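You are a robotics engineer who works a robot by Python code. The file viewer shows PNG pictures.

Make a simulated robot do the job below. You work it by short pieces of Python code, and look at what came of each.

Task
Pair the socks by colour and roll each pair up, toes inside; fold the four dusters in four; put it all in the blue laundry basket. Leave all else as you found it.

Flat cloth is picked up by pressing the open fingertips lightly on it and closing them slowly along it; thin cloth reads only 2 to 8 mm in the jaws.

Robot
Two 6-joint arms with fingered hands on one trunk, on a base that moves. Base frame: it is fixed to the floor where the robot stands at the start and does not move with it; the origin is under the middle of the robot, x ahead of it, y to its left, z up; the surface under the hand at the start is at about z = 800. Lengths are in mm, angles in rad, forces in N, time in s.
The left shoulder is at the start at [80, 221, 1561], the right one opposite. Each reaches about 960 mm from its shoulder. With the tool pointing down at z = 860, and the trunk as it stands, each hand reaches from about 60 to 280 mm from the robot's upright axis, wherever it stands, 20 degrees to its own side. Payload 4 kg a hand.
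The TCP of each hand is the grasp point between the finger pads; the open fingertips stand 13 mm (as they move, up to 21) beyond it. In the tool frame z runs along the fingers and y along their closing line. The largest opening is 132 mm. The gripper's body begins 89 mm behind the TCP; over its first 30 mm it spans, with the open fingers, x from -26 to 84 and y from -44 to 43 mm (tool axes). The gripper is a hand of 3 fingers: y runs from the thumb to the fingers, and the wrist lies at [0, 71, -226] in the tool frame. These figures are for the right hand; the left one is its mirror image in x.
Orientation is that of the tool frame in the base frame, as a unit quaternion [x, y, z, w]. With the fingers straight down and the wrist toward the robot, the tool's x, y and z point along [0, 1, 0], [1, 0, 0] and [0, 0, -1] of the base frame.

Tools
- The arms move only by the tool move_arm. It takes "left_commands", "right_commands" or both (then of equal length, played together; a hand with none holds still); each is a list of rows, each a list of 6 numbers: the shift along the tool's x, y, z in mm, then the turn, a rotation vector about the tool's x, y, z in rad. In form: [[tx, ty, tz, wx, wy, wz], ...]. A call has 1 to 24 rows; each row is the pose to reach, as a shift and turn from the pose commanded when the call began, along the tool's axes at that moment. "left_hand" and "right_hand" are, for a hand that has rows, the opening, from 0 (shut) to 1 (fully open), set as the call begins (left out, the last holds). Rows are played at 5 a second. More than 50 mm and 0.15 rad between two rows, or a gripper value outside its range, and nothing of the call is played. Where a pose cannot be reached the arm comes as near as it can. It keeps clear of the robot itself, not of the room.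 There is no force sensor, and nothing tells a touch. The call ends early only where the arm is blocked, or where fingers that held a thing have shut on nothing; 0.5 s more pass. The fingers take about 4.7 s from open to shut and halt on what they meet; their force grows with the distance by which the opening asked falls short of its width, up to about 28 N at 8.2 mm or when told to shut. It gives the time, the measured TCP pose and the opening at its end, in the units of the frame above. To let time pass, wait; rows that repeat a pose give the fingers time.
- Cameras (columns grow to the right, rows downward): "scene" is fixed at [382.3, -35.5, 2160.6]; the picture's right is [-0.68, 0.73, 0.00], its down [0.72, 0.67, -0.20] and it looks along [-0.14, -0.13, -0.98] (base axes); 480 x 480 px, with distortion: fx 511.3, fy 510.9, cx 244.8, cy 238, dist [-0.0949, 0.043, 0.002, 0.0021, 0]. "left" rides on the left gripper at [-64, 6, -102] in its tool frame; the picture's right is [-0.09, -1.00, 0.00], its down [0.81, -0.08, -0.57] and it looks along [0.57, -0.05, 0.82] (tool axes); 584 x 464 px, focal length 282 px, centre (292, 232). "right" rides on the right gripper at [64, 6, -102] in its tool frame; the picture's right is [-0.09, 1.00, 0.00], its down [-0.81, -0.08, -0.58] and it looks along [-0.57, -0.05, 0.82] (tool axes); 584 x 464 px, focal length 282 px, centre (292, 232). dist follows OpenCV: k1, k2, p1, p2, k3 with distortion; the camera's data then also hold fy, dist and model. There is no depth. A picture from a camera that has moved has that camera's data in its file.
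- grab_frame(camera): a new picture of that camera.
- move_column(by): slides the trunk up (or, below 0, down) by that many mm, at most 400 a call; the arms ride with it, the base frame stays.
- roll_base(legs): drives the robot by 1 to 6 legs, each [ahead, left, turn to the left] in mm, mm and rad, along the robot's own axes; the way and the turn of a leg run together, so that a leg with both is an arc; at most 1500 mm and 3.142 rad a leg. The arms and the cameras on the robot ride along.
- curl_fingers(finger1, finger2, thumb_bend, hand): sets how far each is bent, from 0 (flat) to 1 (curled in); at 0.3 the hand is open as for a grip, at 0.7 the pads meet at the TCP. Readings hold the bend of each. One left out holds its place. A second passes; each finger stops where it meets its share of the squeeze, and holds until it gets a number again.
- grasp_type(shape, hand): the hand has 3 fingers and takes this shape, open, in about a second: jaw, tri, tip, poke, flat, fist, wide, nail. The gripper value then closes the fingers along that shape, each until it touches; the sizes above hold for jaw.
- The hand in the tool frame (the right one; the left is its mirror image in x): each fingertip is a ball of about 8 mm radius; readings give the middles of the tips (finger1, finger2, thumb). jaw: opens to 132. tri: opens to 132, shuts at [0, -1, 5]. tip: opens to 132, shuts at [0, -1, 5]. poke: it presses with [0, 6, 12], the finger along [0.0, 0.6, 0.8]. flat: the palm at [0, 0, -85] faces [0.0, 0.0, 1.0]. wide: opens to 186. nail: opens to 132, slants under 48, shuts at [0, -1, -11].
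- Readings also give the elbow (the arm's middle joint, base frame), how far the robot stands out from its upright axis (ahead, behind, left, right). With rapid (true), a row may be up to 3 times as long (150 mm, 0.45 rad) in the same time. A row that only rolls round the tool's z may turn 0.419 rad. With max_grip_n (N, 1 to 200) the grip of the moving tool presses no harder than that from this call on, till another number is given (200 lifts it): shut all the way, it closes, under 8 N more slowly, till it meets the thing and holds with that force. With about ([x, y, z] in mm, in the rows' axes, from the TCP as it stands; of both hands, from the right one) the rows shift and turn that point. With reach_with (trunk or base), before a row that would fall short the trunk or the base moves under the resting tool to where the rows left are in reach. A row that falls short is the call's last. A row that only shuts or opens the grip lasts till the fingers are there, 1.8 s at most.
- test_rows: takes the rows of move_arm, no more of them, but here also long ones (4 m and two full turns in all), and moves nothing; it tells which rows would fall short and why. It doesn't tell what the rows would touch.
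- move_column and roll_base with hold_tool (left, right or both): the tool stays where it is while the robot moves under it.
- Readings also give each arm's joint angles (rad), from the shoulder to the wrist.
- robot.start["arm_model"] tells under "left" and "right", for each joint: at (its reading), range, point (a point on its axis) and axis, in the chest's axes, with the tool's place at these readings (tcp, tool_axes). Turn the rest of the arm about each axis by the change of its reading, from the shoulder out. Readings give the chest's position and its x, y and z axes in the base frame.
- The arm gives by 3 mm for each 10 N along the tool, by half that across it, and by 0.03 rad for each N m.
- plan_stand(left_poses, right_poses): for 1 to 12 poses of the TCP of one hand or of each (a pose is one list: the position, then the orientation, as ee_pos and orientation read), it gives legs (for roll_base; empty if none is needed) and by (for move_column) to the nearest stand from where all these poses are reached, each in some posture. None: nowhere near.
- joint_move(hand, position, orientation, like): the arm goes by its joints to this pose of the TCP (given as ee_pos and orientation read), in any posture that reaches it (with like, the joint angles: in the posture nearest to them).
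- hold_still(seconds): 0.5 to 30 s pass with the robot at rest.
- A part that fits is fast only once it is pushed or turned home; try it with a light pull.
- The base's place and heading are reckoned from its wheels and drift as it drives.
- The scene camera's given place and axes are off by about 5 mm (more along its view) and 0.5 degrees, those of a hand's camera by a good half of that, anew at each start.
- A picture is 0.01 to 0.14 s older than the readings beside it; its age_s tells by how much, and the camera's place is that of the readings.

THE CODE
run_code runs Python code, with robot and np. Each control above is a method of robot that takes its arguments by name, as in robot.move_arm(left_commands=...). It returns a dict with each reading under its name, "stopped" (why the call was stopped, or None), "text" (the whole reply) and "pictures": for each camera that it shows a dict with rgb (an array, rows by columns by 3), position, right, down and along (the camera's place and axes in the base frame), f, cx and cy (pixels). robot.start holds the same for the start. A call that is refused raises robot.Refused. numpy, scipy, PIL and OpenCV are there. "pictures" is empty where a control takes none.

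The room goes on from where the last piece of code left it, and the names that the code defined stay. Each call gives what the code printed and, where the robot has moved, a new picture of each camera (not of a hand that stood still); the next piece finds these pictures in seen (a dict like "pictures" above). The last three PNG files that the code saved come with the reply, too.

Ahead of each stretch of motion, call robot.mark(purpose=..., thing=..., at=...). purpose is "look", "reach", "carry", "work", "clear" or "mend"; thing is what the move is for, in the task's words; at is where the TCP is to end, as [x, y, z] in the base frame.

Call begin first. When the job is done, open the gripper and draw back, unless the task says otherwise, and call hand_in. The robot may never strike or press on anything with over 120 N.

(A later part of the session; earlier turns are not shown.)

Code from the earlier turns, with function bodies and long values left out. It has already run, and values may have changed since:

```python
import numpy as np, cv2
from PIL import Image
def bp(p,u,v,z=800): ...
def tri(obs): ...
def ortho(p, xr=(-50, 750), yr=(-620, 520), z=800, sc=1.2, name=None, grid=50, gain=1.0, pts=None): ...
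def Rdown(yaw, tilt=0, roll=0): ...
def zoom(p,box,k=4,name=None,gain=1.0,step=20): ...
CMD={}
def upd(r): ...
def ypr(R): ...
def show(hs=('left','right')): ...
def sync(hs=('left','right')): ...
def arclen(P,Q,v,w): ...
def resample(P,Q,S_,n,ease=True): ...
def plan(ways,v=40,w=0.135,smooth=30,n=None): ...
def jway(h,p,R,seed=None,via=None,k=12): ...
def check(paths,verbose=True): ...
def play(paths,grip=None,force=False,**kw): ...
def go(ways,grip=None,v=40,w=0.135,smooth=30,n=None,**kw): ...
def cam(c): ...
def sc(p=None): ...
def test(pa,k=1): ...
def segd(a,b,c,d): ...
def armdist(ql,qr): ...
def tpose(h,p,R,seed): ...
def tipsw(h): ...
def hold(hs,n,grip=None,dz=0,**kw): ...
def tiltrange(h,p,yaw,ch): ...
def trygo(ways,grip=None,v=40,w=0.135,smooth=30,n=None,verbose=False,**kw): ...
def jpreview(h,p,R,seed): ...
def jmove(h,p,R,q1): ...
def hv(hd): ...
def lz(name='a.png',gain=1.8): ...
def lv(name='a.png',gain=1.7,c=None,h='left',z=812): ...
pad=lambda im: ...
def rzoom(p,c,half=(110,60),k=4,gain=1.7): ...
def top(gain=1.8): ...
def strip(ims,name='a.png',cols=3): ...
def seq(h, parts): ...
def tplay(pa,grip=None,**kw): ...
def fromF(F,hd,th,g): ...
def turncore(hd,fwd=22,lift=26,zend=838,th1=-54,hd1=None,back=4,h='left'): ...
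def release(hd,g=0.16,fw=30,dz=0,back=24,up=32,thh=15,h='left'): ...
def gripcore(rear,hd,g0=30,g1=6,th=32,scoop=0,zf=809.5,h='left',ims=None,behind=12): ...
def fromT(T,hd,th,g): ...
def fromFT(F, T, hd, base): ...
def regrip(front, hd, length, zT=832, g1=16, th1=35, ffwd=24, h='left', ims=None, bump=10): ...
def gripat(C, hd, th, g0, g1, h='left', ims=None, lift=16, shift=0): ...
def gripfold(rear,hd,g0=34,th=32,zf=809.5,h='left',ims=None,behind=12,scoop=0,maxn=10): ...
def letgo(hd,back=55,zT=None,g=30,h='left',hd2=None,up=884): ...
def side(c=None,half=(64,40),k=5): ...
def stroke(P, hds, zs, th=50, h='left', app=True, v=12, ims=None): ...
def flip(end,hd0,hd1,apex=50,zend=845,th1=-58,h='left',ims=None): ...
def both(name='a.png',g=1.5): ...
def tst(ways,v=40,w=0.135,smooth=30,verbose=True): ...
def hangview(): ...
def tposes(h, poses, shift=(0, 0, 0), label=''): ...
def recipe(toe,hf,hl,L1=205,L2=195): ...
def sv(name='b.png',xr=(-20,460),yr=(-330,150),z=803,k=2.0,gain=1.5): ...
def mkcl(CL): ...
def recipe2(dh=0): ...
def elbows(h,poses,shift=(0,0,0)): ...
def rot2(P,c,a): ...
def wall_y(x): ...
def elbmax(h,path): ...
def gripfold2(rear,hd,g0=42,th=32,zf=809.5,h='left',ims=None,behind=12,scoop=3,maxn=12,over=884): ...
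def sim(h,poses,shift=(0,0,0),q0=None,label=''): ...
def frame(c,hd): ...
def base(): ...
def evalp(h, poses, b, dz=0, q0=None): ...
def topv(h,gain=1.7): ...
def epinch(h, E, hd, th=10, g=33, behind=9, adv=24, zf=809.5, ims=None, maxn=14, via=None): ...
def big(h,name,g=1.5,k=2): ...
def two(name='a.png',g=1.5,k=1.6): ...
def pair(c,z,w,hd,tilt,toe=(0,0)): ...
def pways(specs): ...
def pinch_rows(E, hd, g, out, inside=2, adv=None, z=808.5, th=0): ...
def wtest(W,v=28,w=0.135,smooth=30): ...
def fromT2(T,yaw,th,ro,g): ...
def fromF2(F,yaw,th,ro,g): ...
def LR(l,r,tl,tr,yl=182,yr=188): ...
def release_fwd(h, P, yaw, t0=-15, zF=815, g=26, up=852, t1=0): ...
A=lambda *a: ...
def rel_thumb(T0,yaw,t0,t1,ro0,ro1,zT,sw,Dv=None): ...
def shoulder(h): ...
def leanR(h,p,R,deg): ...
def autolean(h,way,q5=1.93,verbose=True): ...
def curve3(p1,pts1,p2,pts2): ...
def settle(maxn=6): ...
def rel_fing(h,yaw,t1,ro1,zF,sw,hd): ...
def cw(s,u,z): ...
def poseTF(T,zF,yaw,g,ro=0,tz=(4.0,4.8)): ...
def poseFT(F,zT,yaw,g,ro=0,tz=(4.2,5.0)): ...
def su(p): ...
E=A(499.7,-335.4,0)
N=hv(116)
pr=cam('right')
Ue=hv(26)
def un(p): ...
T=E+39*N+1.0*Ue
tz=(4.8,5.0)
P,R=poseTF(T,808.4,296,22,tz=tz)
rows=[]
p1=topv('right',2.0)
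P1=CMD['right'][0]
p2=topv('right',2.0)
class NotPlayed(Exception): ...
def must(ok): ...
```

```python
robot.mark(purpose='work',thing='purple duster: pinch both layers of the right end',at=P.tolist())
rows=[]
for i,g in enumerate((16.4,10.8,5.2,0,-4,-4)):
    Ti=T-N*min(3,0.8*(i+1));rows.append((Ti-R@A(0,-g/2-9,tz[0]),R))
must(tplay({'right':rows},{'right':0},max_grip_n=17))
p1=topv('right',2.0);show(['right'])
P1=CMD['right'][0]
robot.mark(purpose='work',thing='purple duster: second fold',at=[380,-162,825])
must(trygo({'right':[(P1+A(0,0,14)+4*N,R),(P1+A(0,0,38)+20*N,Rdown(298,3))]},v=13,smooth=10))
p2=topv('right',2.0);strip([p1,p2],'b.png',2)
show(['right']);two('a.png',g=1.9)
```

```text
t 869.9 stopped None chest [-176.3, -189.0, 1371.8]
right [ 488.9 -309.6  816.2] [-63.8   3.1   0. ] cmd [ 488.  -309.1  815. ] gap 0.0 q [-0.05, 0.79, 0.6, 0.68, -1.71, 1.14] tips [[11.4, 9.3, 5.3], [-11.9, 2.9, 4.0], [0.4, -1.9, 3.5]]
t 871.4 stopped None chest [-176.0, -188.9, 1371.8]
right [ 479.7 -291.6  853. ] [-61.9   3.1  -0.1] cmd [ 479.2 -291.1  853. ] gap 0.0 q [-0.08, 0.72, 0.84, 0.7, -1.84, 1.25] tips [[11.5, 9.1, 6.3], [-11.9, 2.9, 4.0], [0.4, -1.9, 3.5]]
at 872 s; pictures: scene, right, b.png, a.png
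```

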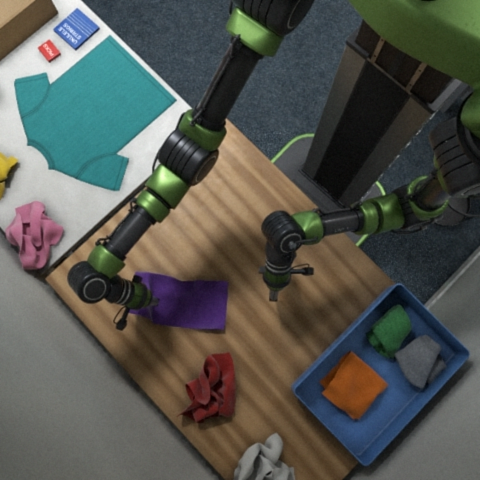

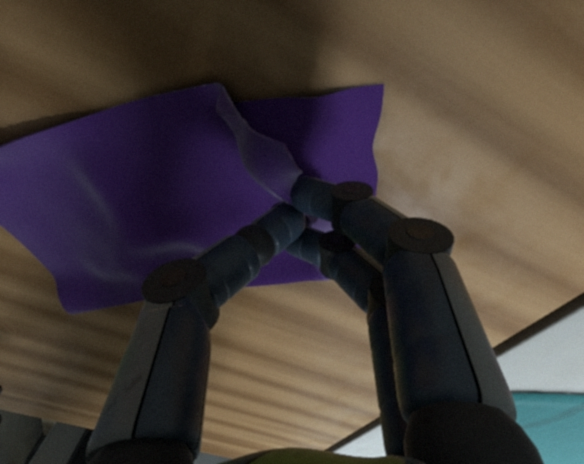

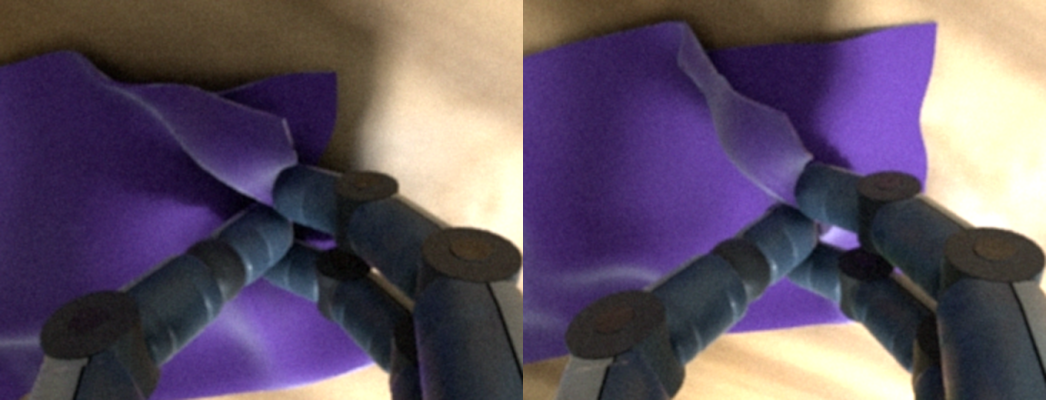

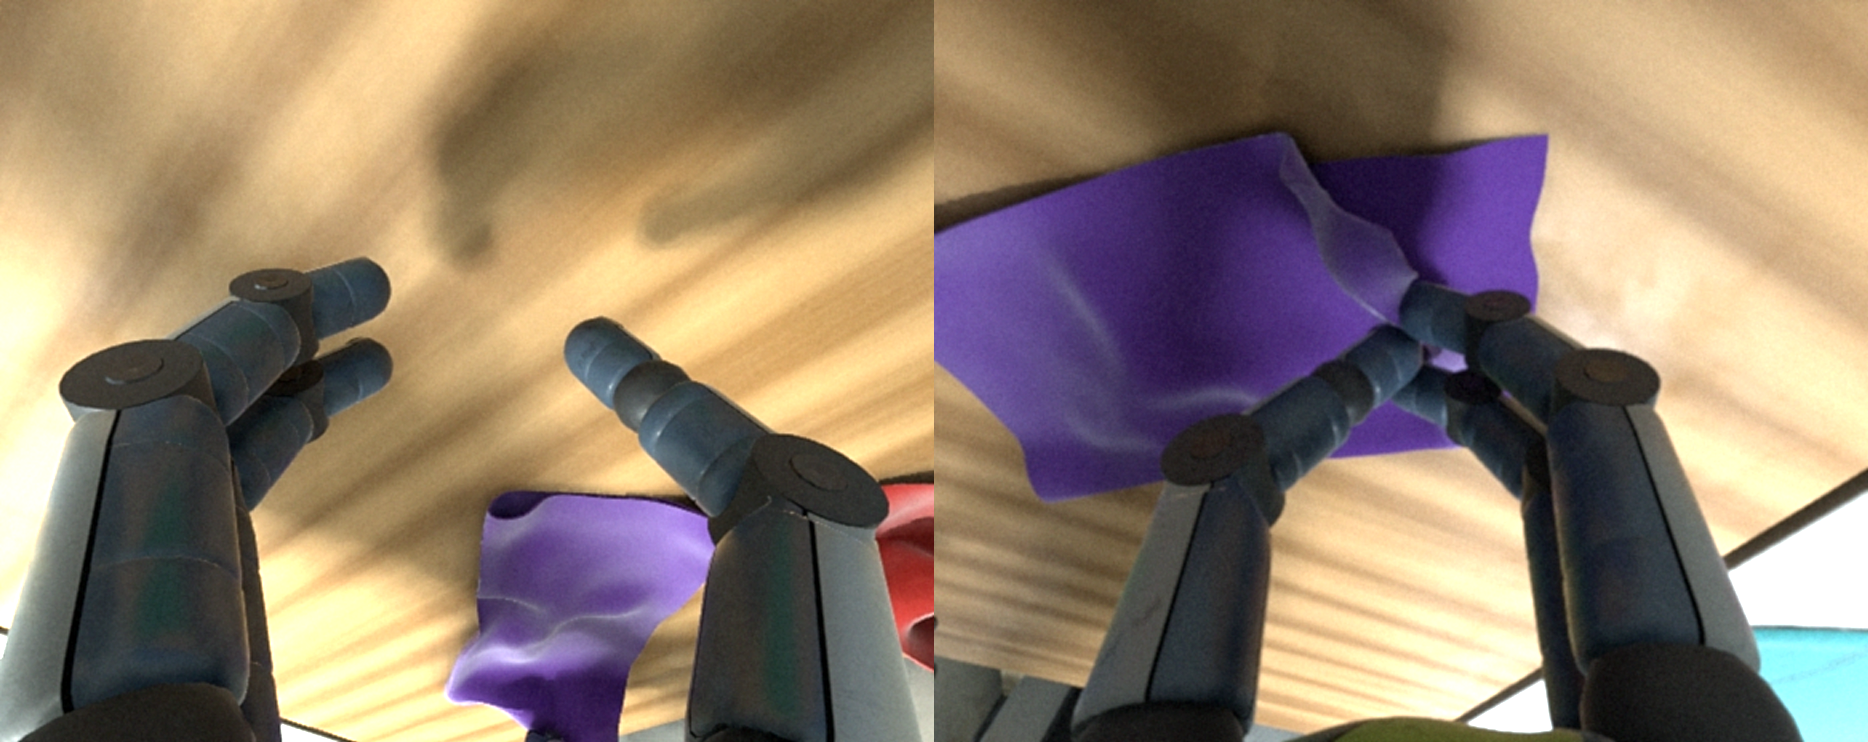

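```python
T=E+24*N+1.0*Ue;T[2]=812.5
R0=Rdown(296,2)
P0=T-R0@A(0,-5,4)
robot.mark(purpose='mend',thing='purple duster: lay the top layer back, edges even',at=P0.tolist())
must(trygo({'right':[(P0+A(0,0,14)+4*N,R0),(P0,R0)]},v=12,smooth=10))
rows=[poseTF(T+A(0,0,dz),zf+dz,296,g,tz=tz) for g,zf,dz in [(0,812.5,0),(5,812.8,0),(11,813,0),(16,813,0),(22,813,0),(27,813,0),(33,813,0),(38,813,1),(40,813,8),(40,813,22)]]
robot.mark(purpose='clear',thing='purple duster: let go of the top layer',at=rows[-1][0].tolist())
must(tplay({'right':rows},{'right':40/132}))
show(['right']);two('a.png',g=1.9)
pr=cam('right');pl=cam('left')
strip([zoom(pl,(240,290,460,464),4,gain=1.8),ortho(pr,xr=(380,570),yr=(-410,-200),z=804,sc=3.5,grid=20,gain=2.0)],'b.png',2)
```

```text
t 875.8 stopped None chest [-176.0, -189.1, 1371.8]
right [ 502.8 -340.   839. ] [-63.8  -0.5  -0.2] cmd [ 502.8 -339.4  839.7] gap 40.5 q [-0.02, 0.8, 0.68, 0.62, -1.77, 1.16] tips [[11.9, 27.5, 5.9], [-11.9, 29.3, 5.7], [0.3, -29.3, 4.5]]
at 876 s; pictures: scene, right, a.png, b.png
```

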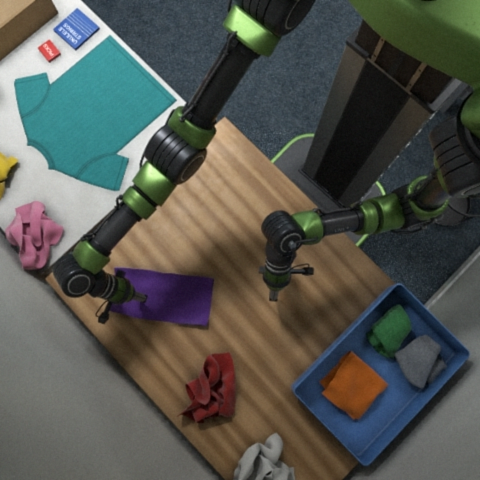

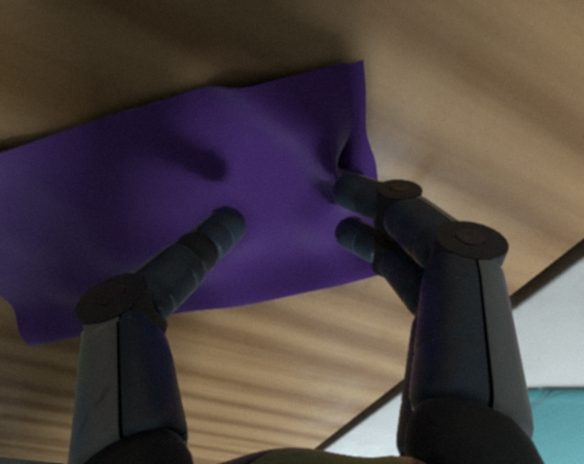

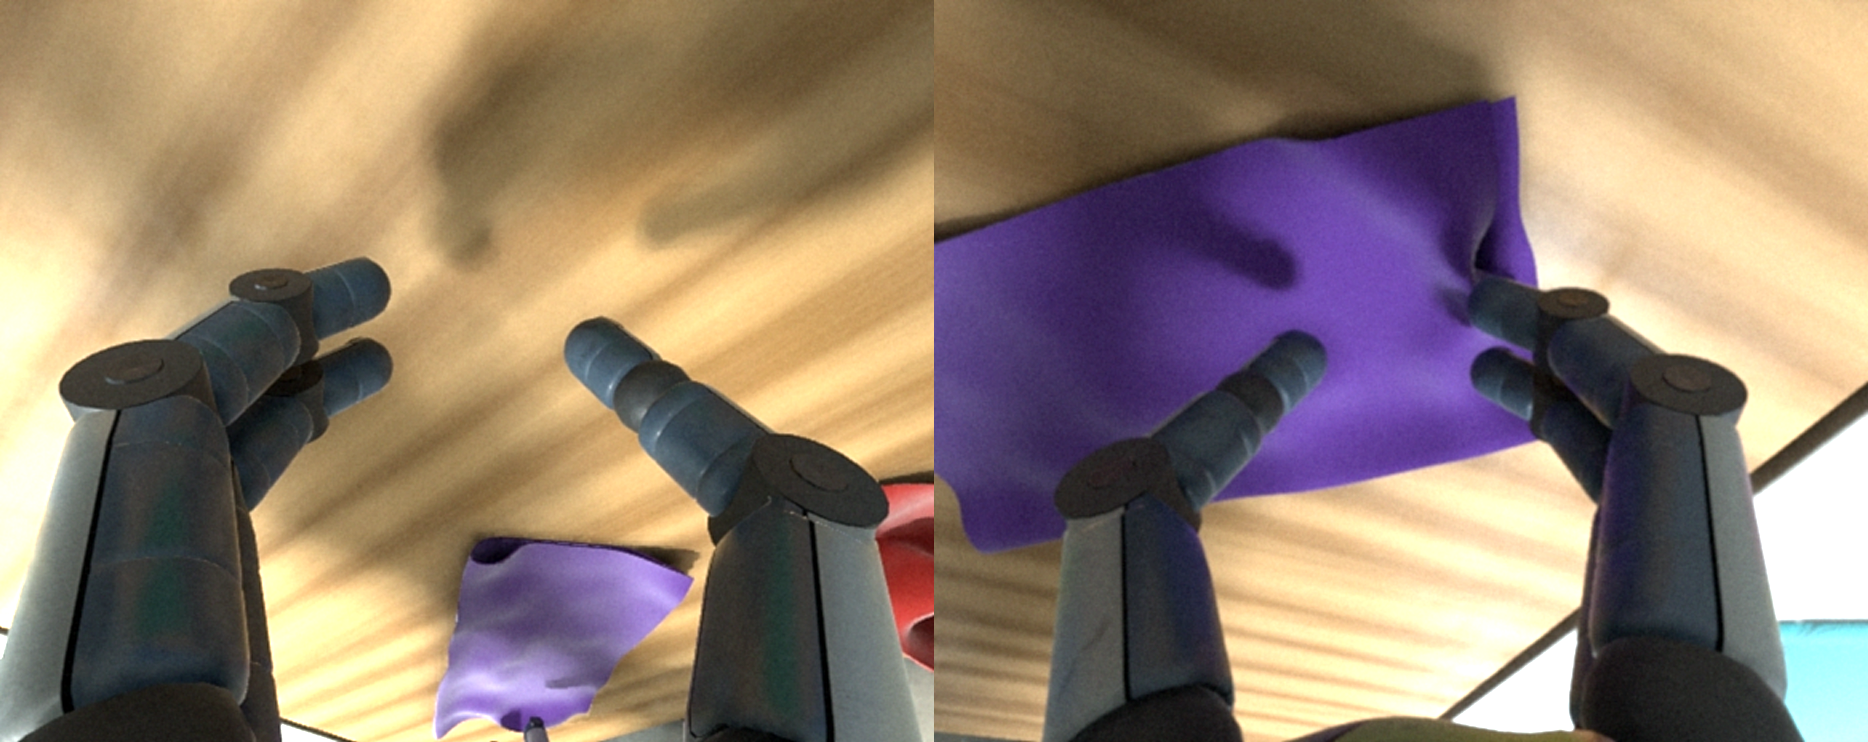

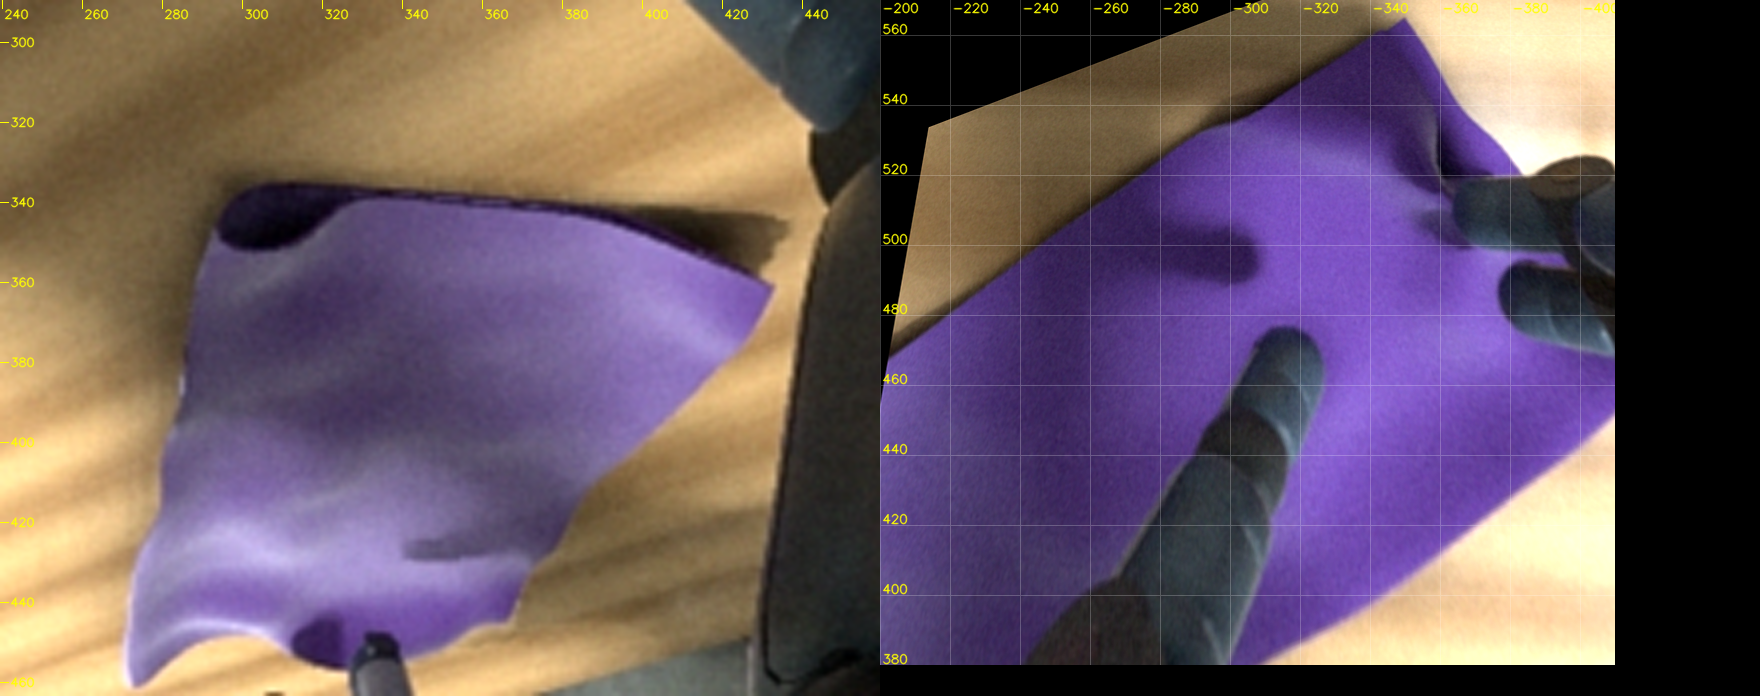

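```python
ps=sc();pl=cam('left')
a=ortho(ps,xr=(280,590),yr=(-440,-40),z=806,sc=2.2,grid=20,gain=1.6)
b=zoom(ps,(185,262,235,340),9,gain=1.6,step=10)
strip([a,b],'a.png',2)
for z in (803,810,816,822): print(z,np.round(bp(pl,433,361,z)),np.round(bp(pl,410,350,z)),np.round(bp(pl,293,346,z)))
print(np.round(bp(pl,360,340,803)),np.round(bp(pl,385,342,803)),np.round(bp(pl,325,336,803)))
```

```text
803 [ 452. -139.  803.] [ 419. -144.  803.] [ 334. -216.  803.]
810 [ 439. -135.  810.] [ 408. -140.  810.] [ 327. -208.  810.]
816 [ 428. -131.  816.] [ 398. -136.  816.] [ 321. -201.  816.]
822 [ 417. -127.  822.] [ 388. -132.  822.] [ 314. -195.  822.]
[ 372. -167.  803.] [ 391. -153.  803.] [ 345. -185.  803.]
at 876 s; pictures: a.png
```

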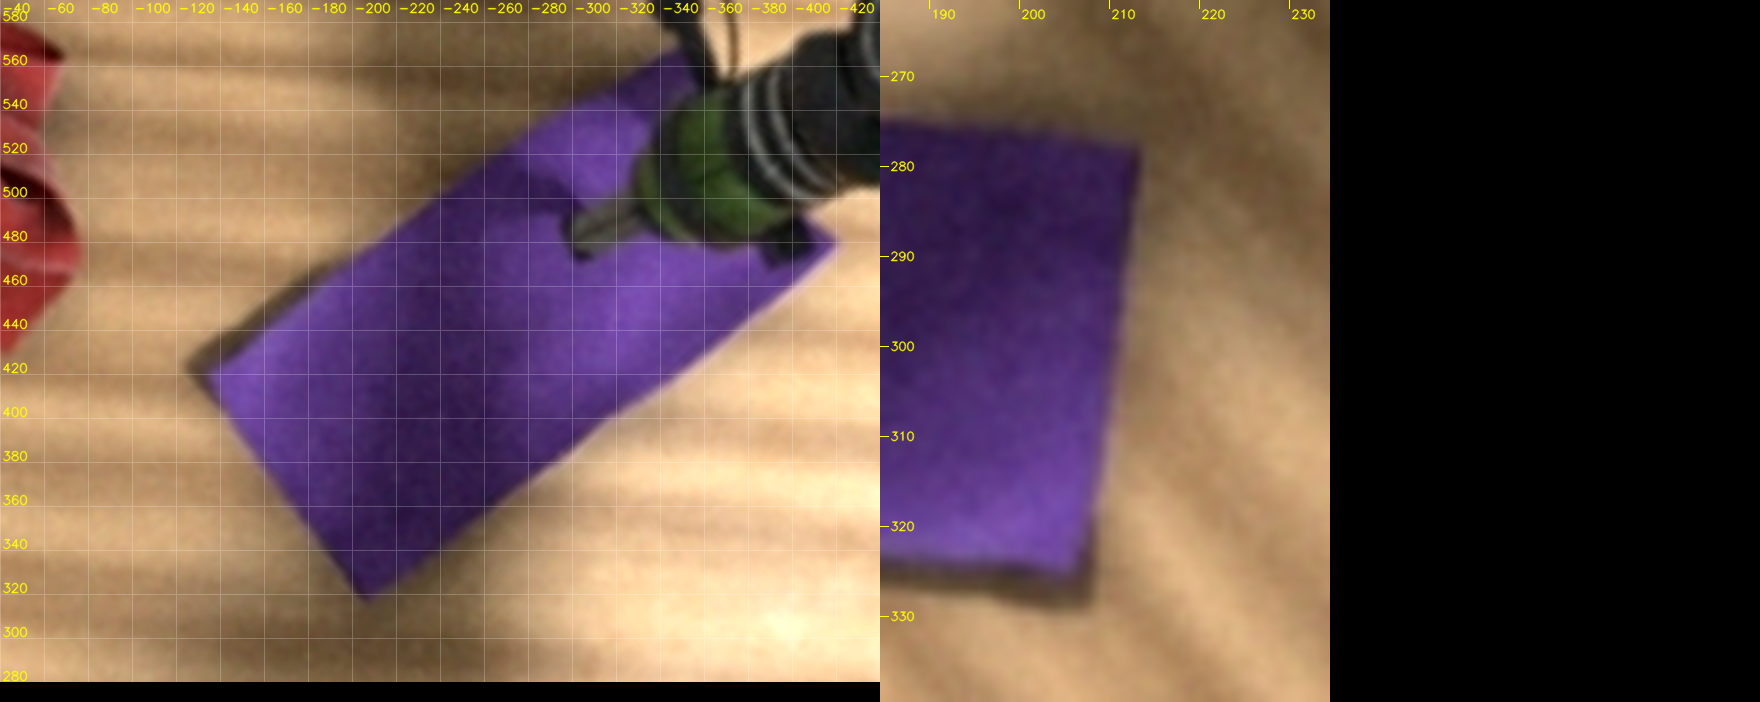

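```python
C0=A(318,-206,0);Uu=hv(35.3);Ss=hv(-54.7)
def cp(s,u,z): p=C0+s*Ss+u*Uu;p[2]=z;return p
def su(p): d=np.array(p)-C0; return np.round([d@Ss,d@Uu,p[2]],1)
g=34
P,R=fromT2(cp(9,144,809.8),305,-24,0,g);print(P)
W={'right':[(A(490,-290,872),Rdown(298,-6)),(P+A(6,-10,45),R),(P+A(0,0,20),R),(P+A(0,0,2),R)]}
if wtest(W,v=28):
    robot.mark(purpose='reach',thing='purple duster: left end, under both layers',at=P.tolist())
    must(trygo(W,{'right':g/132},v=28,smooth=20))
    show(['right']);print([su(p) for p in tipsw('right')])
    pl=cam('left')
    strip([zoom(cam('right'),(150,100,430,380),3,gain=2.0),zoom(pl,(260,270,480,464),4,gain=1.8)],'a.png',2)
```

```text
[ 453.41504522 -148.25767215  824.02933455]
right n 10 err 0.3@9 margin 0.17 dq 0.12 step 26 0.065 zmin 826 wrist xmax 527 ymax -126 zmin 1061 qend [-0.49, 0.69, 0.86, 0.28, -1.59, 1.44]
    ['every row is in reach'] 
t 878.3 stopped None chest [-176.2, -188.1, 1371.8]
right [ 453.1 -148.2  826.5] [-54.7 -24.   -0.1] cmd [ 453.4 -148.3  826. ] gap 34.0 q [-0.49, 0.68, 0.88, 0.28, -1.6, 1.44] tips [[11.9, 25.2, 5.5], [-12.3, 26.0, 4.0], [-0.1, -25.9, 4.2]]
[array([ 56.2, 155.5, 831.7]), array([ 56.3, 131.3, 833.4]), array([  8.9, 143.6, 812.1])]
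at 878 s; pictures: scene, right, a.png
```

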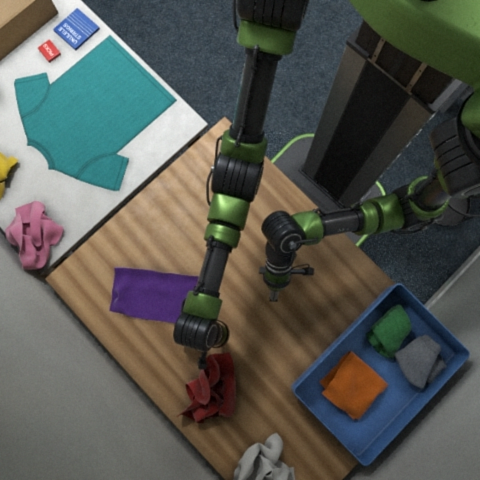

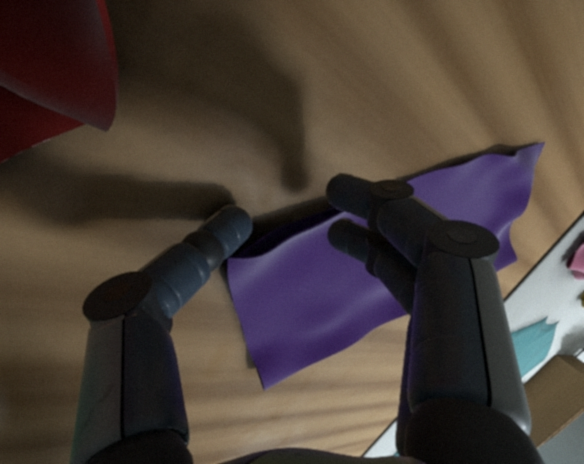

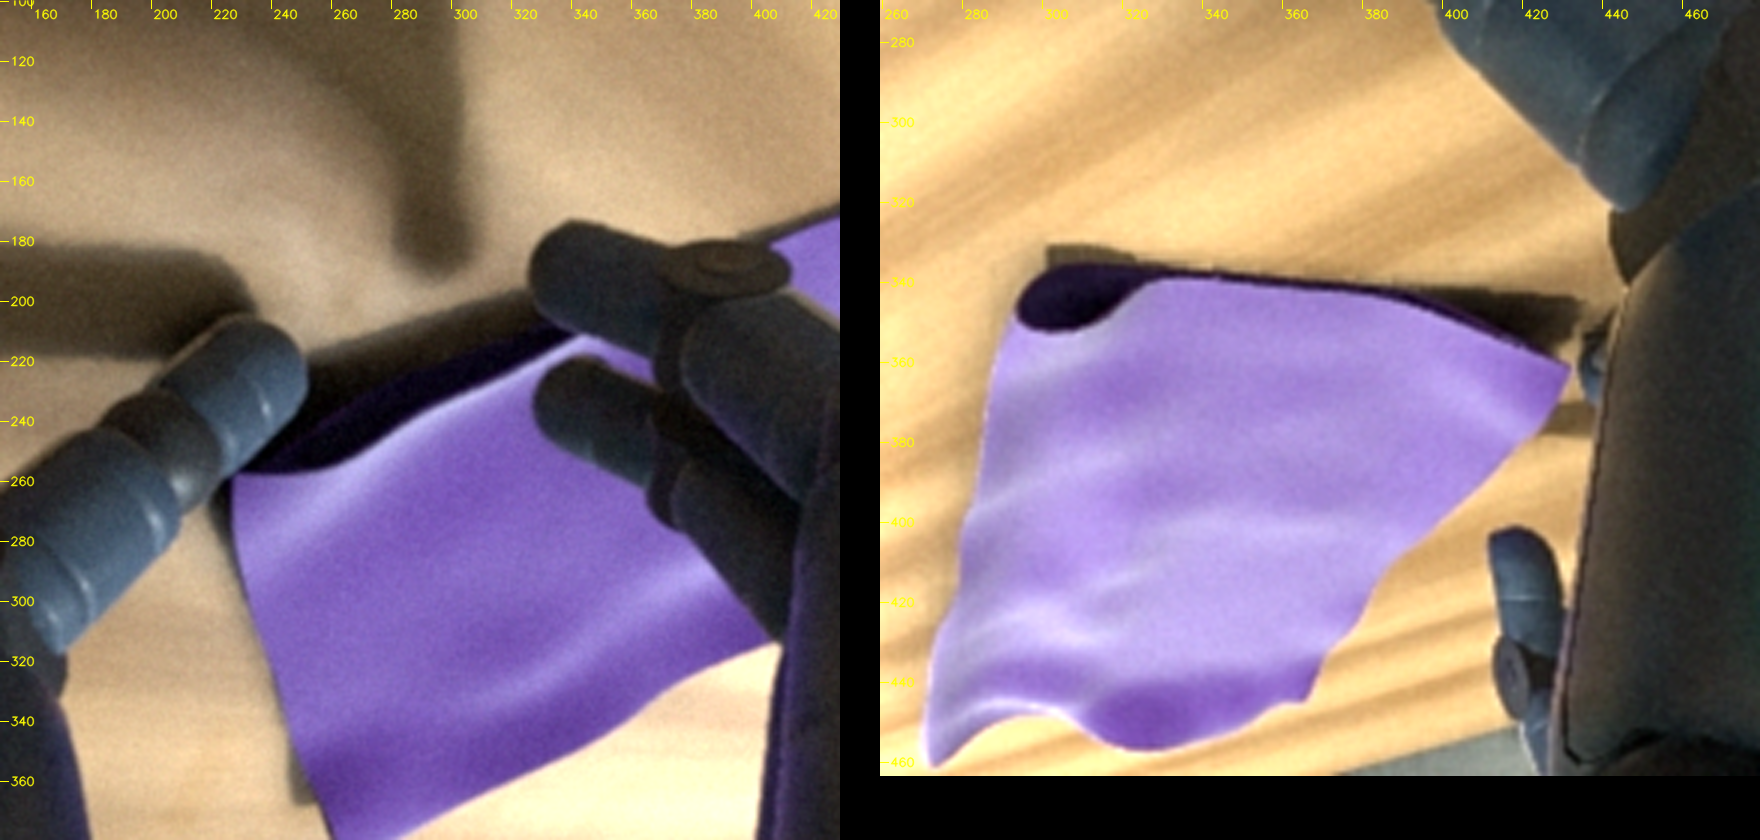

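```python
pr=cam('right');pl=cam('left')
X,e=tri([(pl,432,361),(pr,227,257)]);print(su(X),e)
for z in (806,810,814): print(z,su(bp(pr,260,238,z)),su(bp(pr,290,222,z)))
robot.mark(purpose='work',thing='purple duster: thumb under both layers',at=fromT2(cp(11,92,809.3),305,-24,0,g)[0].tolist())
rows=[fromT2(cp(s,u,809.2),305,-24,0,g) for s,u in [(3,140),(1,132),(2,124),(5,115),(8,106),(10,97)]]
must(tplay({'right':rows}))
print([su(p) for p in tipsw('right')])
pl=cam('left')
strip([zoom(cam('right'),(150,100,430,380),3,gain=2.0),zoom(pl,(260,270,480,464),4,gain=1.8)],'a.png',2)
```

```text
[  0.9 129.6 818.6] [array([-1.5,  1.8]), array([-4.3, -2.1])]
806 [ 21.5 122.8 806. ] [ 38.8 126.6 806. ]
810 [ 20.7 125.7 810. ] [ 37.3 129.4 810. ]
814 [ 19.8 128.6 814. ] [ 35.9 132.2 814. ]
[array([ 56.6, 108.8, 829.6]), array([ 56.8,  84.6, 831.3]), array([  9.3,  96.8, 810.2])]
at 880 s; pictures: scene, right, a.png
```

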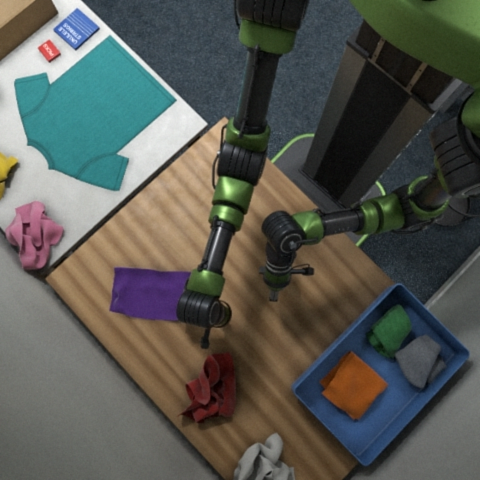

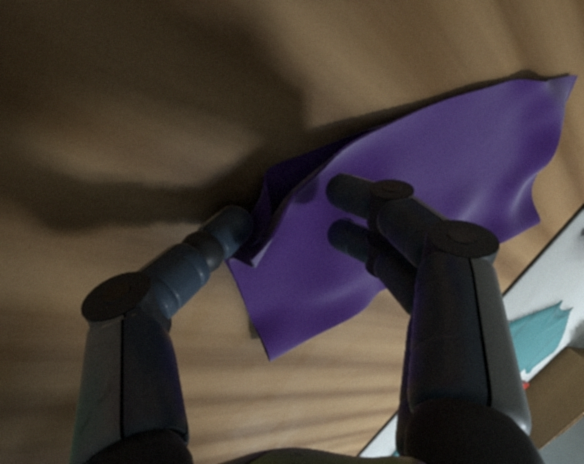

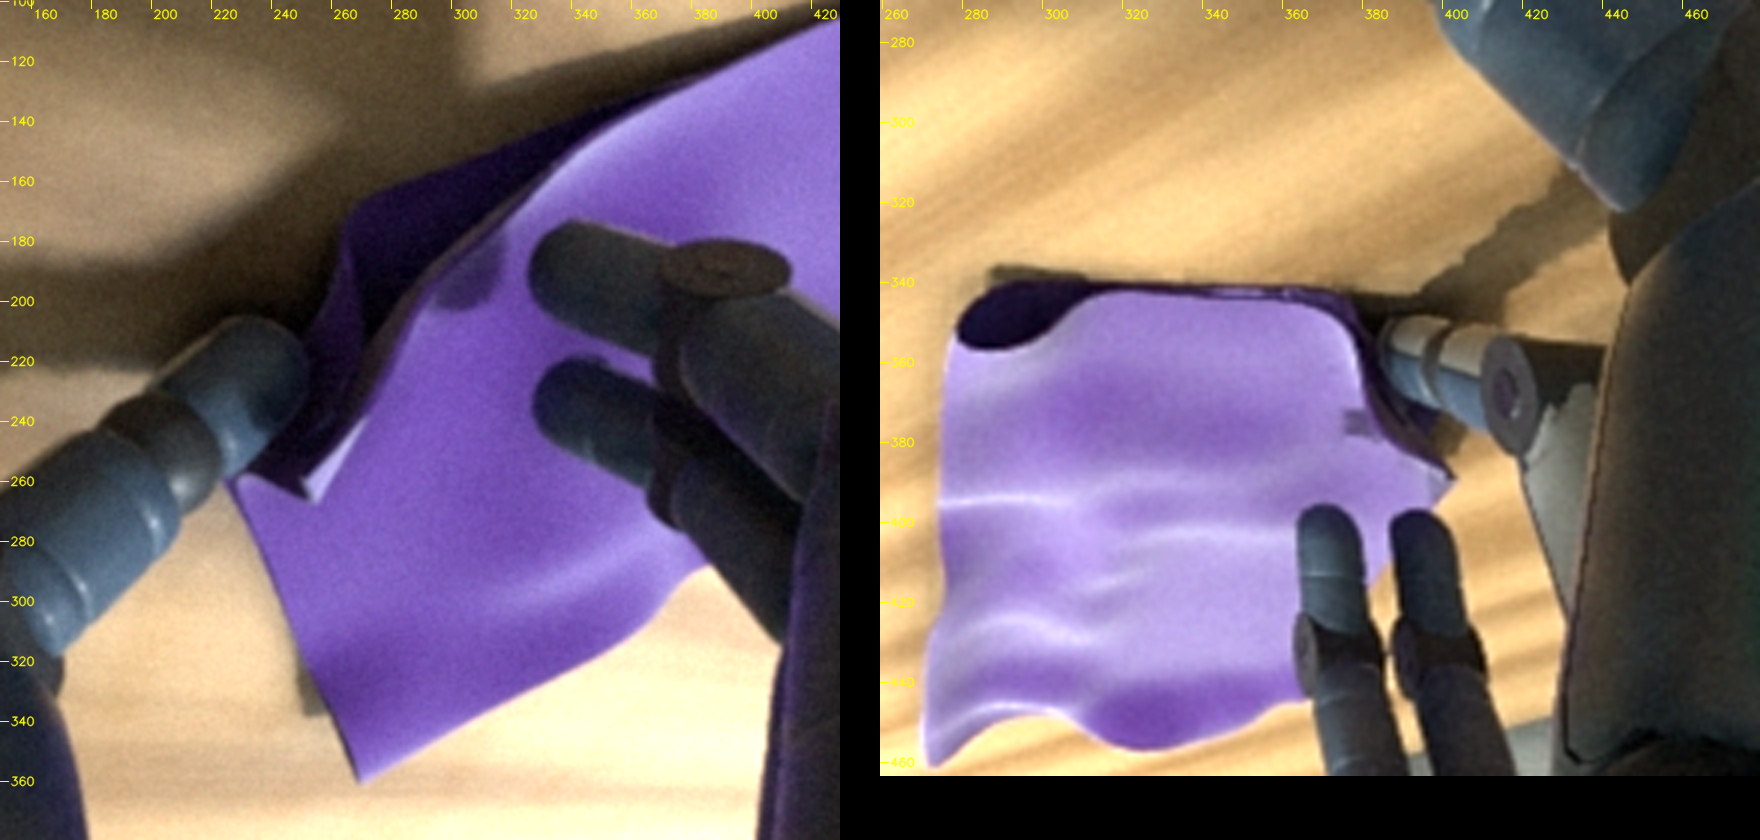

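```python
robot.mark(purpose='work',thing='purple duster: pinch both layers at the far corner',at=cp(34,98,818).tolist())
rows=[]
for i,gg in enumerate((28.4,22.8,17.2,11.6,6,0.4,-4,-4)):
    k=min(1,(i+1)/6)
    rows.append(fromT2(cp(10+16*k,97+2*k,809.4+2.2*k),305-5*k,-24+6*k,0,gg))
must(tplay({'right':rows},{'right':0},max_grip_n=17))
p1=topv('right',2.0);show(['right'])
P1,R1=CMD['right'];print(P1)
robot.mark(purpose='work',thing='purple duster: lift the corner',at=[400,-130,862])
must(trygo({'right':[(P1+A(-1,3,18),Rdown(299,-14)),(A(404,-138,862),Rdown(294,-4))]},v=14,smooth=12))
p2=topv('right',2.0);strip([p1,p2],'b.png',2)
show(['right']);two('a.png',g=1.9)
```

```text
t 882.4 stopped None chest [-176.7, -188.4, 1371.8]
right [ 416.  -175.4  818.6] [-60.  -18.1   0.1] cmd [ 416.5 -174.7  817.6] gap 0.0 q [-0.44, 0.52, 1.13, 0.38, -1.68, 1.52] tips [[12.0, 2.7, 6.3], [-12.2, 5.4, 6.0], [-0.3, -7.3, 5.0]]
[ 416.53258347 -174.70667998  817.56734503]
t 884.1 stopped None chest [-176.4, -188.3, 1371.8]
right [ 403.7 -138.4  862.4] [-65.7  -3.8   0.1] cmd [ 404. -138.  862.] gap 0.0 q [-0.4, 0.54, 1.21, 0.64, -1.73, 1.66] tips [[11.4, 3.1, 6.3], [-12.2, 5.4, 6.0], [0.2, -6.7, 4.3]]
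at 884 s; pictures: scene, right, b.png, a.png
```

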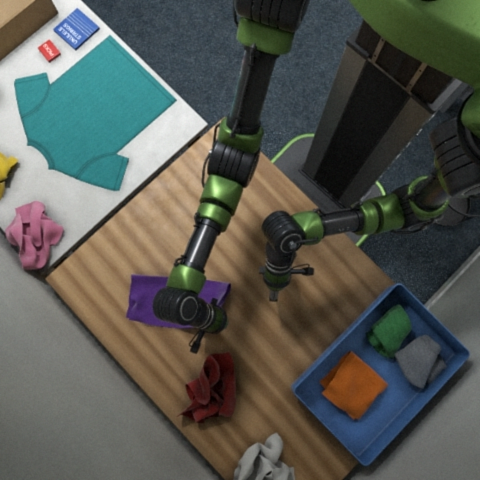

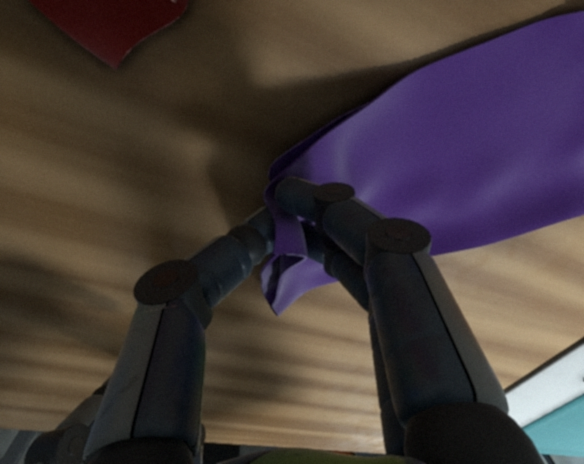

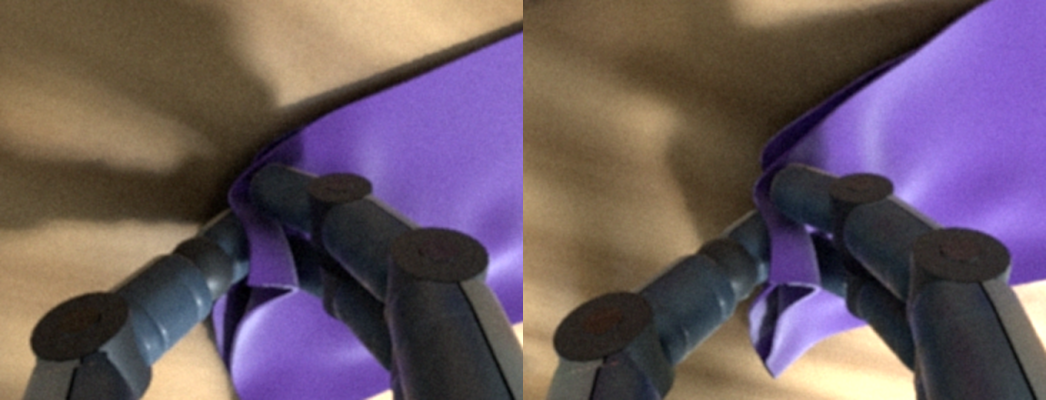

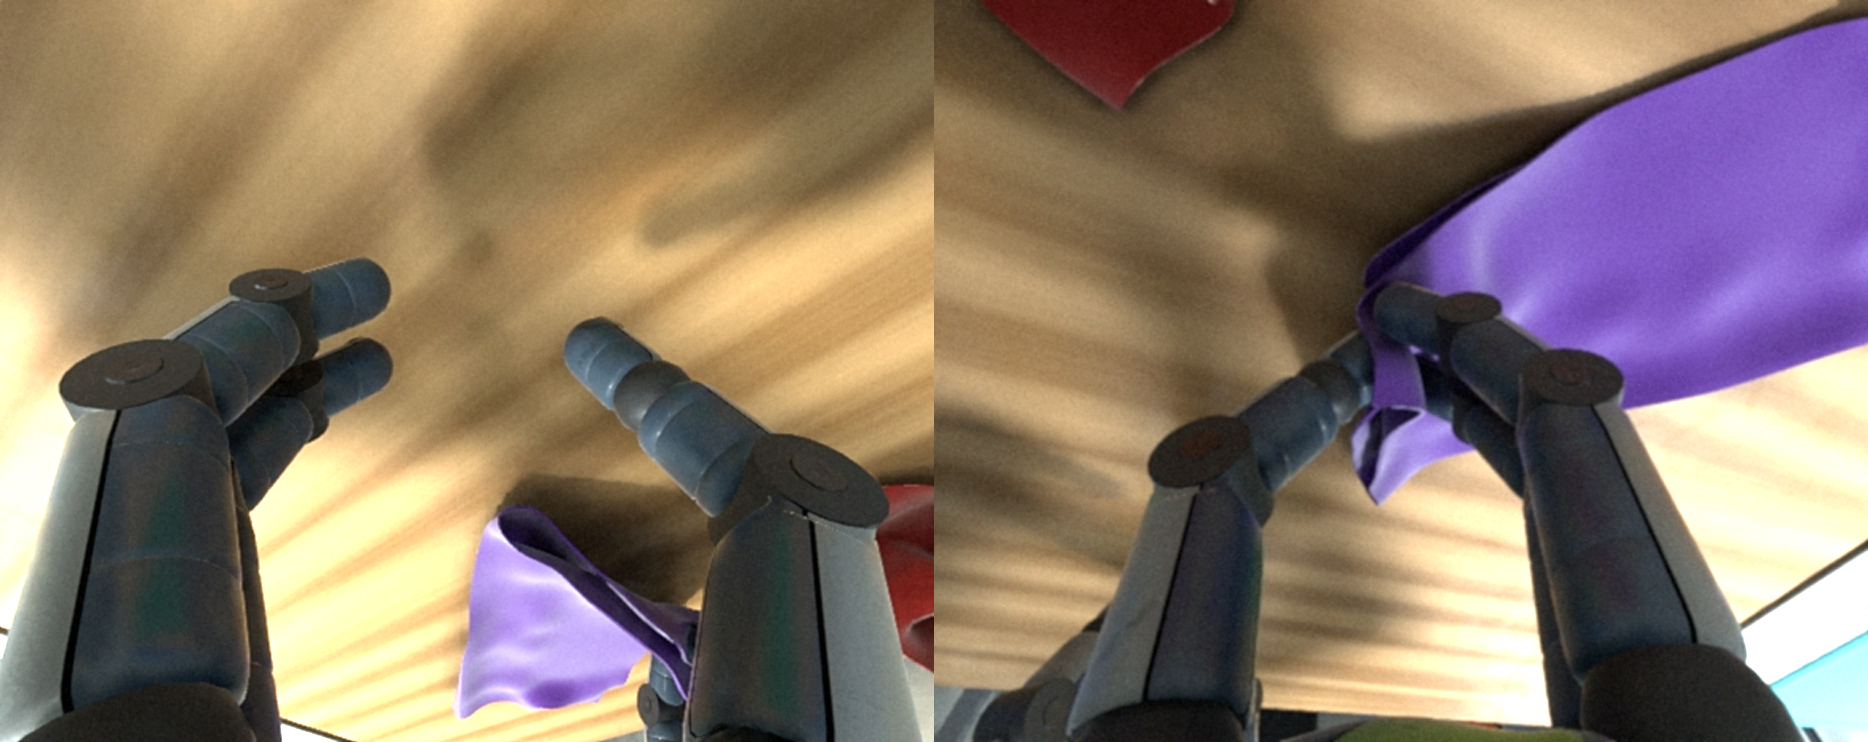

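```python
pr=cam('right');pl=cam('left');ps=sc()
X,e=tri([(pl,312,325),(pr,277,314)]);print(np.round(X),e)
a=ortho(ps,xr=(240,590),yr=(-440,-40),z=806,sc=2.0,grid=20,gain=1.6)
strip([a,zoom(pl,(270,290,450,464),4,gain=2.0),zoom(pr,(220,140,360,330),4,gain=2.4)],'a.png',3)
```

```text
[ 302. -164.  827.] [array([-2.5,  2.6]), array([-2.6, -2.5])]
at 884 s; pictures: none, as the robot has not moved
```

View a.png

```text
The path a.png is not an absolute path, it should start with `/`. Maybe you meant /a.png?
```

```python
import os
print(os.getcwd())
strip([a,zoom(pl,(270,290,450,464),4,gain=2.0),zoom(pr,(220,140,360,330),4,gain=2.4)],'d.png',3)
```

```text
/workdir/runs/start0
at 884 s; pictures: none, as the robot has not moved
```

View /workdir/runs/start0/d.png

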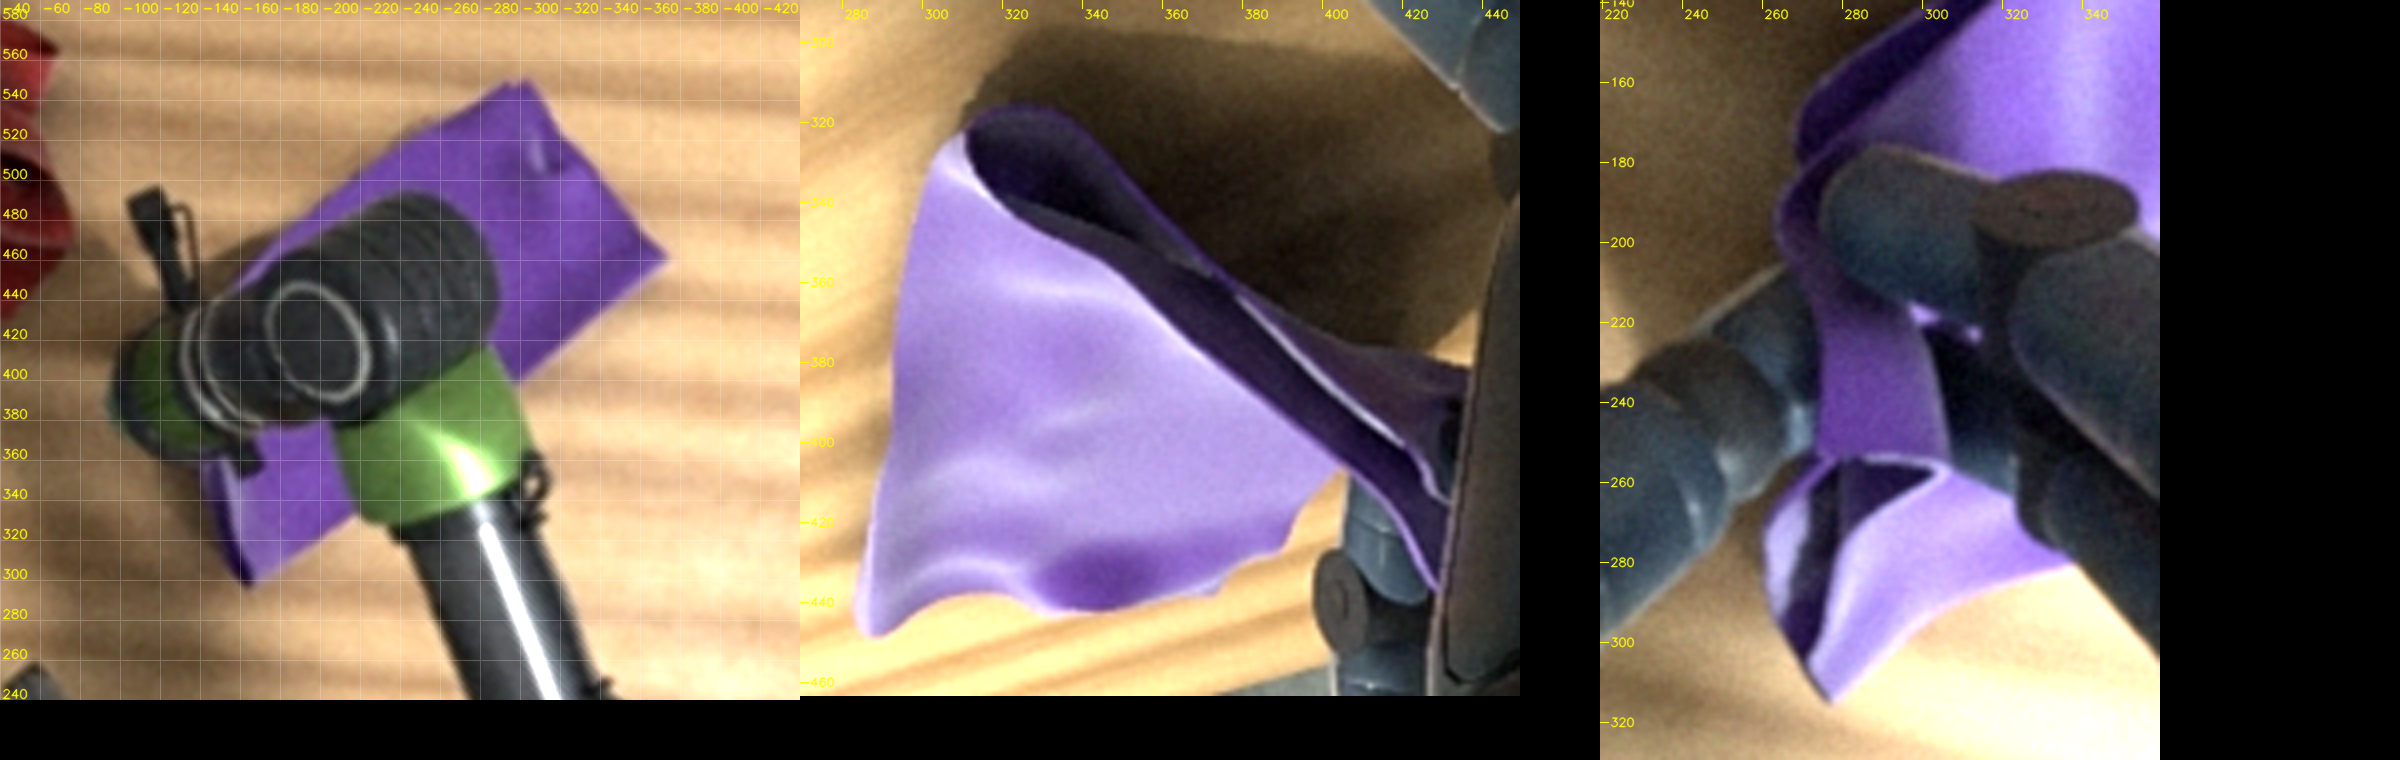

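```python
print('B');curve3(pl,[(322,317),(338,321),(355,338),(370,355),(385,372)],pr,[(277,314),(272,304),(264,290),(260,273),(265,262),(275,255)])
print('T');curve3(pl,[(314,335),(325,345),(345,355),(365,373),(400,403)],pr,[(277,314),(272,306),(277,295),(279,276),(288,267),(305,257)])
```

```text
B
(322, 317) [309, -156, 818] 0.1
(338, 321) [320, -150, 819] 0.1
(355, 338) [333, -146, 830] 0.0
(370, 355) [343, -143, 840] 0.1
(385, 372) [354, -140, 850] 0.0
T
(314, 335) [307, -163, 831] 0.0
(325, 345) [314, -160, 837] 0.0
(345, 355) [330, -156, 840] 0.0
(365, 373) [346, -152, 849] 0.0
(400, 403) [371, -145, 864] 0.0
at 884 s; pictures: none, as the robot has not moved
```

```python
gl=40
for tr,ror,rol in [(12,0,18),(18,0,22),(18,-6,26)]:
    Pl0,Rl=fromT2(A(330,-126,813),278,-27,rol,gl);Pl1,_=fromT2(A(335,-166,813),278,-27,rol,gl)
    W={'left':[(Pl0+A(-45,35,40),Rdown(255,-16,rol*0.6)),(Pl0+A(-6,14,8),Rl),(Pl0,Rl),(Pl1,Rl)],'right':[(A(404,-138,863),Rdown(290,tr,ror)),(A(404,-138,863),Rdown(290,tr,ror))]}
    print(tr,rol,np.round(Pl0),np.round(Pl1))
    if wtest(W,v=20): break
```

```text
12 18 [ 332. -150.  830.] [ 337. -190.  830.]
left n 13 err 0.1@12 margin 0.15 dq 0.15 step 20 0.134 zmin 830 wrist xmax 263 ymax -109 zmin 1053 qend [-0.5, 0.09, 1.73, -0.35, -1.77, -0.83]
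right n 13 err 0.1@11 margin 0.29 dq 0.02 step 0 0.024 zmin 862 wrist xmax 444 ymax -191 zmin 1069 qend [-0.29, 0.54, 1.14, 0.92, -1.69, 1.62]
    ['every row is in reach'] (303, array([-113.,   43.,  995.]))
at 884 s; pictures: scene
```

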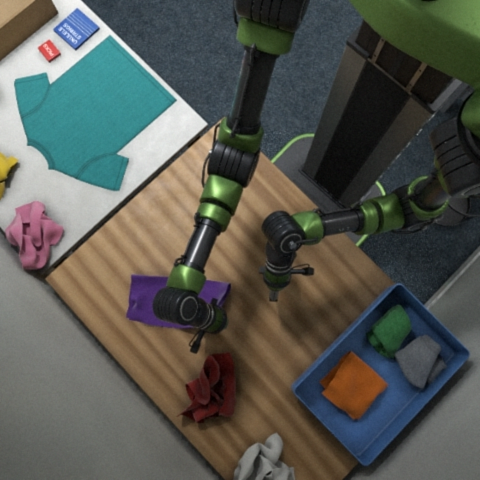

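```python
gl=52;rol=18
Pl0,Rl=fromT2(A(330,-124,813),278,-31,rol,gl);Pl1,_=fromT2(A(335,-166,813),278,-31,rol,gl)
W={'left':[(Pl0+A(-40,40,40),Rdown(258,-18,rol*0.6)),(Pl0+A(-4,12,20),Rl),(Pl0+A(0,0,1),Rl)],'right':[(A(404,-138,863),Rdown(290,12,0))]}
robot.mark(purpose='reach',thing='purple duster: left end near the crease, under both layers',at=Pl1.tolist())
must(trygo(W,{'left':gl/132},v=22,smooth=16))
p1=topv('left',2.0)
must(trygo({'left':[(Pl1,Rl)]},v=11))
p2=topv('left',2.0)
strip([p1,p2,topv('right',2.2)],'b.png',3);show();print(np.round(tipsw('left')))
```

```text
t 888.6 stopped None chest [-175.8, -188.8, 1371.8]
left [ 337.4 -193.8  834.1] [-82.1 -31.1  17.9] cmd [ 337.7 -193.9  834.3] gap 51.5 q [-0.47, 0.06, 1.78, -0.29, -1.74, -0.83] tips [[-11.9, 34.3, 4.5], [11.4, 33.7, 4.8], [0.1, -34.9, 4.0]]
right [ 404.  -138.4  863.6] [-69.8  12.1   0.1] cmd [ 404. -138.  863.] gap 0.0 q [-0.3, 0.53, 1.17, 0.92, -1.69, 1.63] tips [[11.4, 3.1, 6.3], [-12.2, 5.4, 6.0], [0.2, -6.7, 4.3]]
[[ 332. -228.  845.]
 [ 354. -221.  851.]
 [ 335. -166.  813.]]
at 889 s; pictures: scene, right, left, b.png
```

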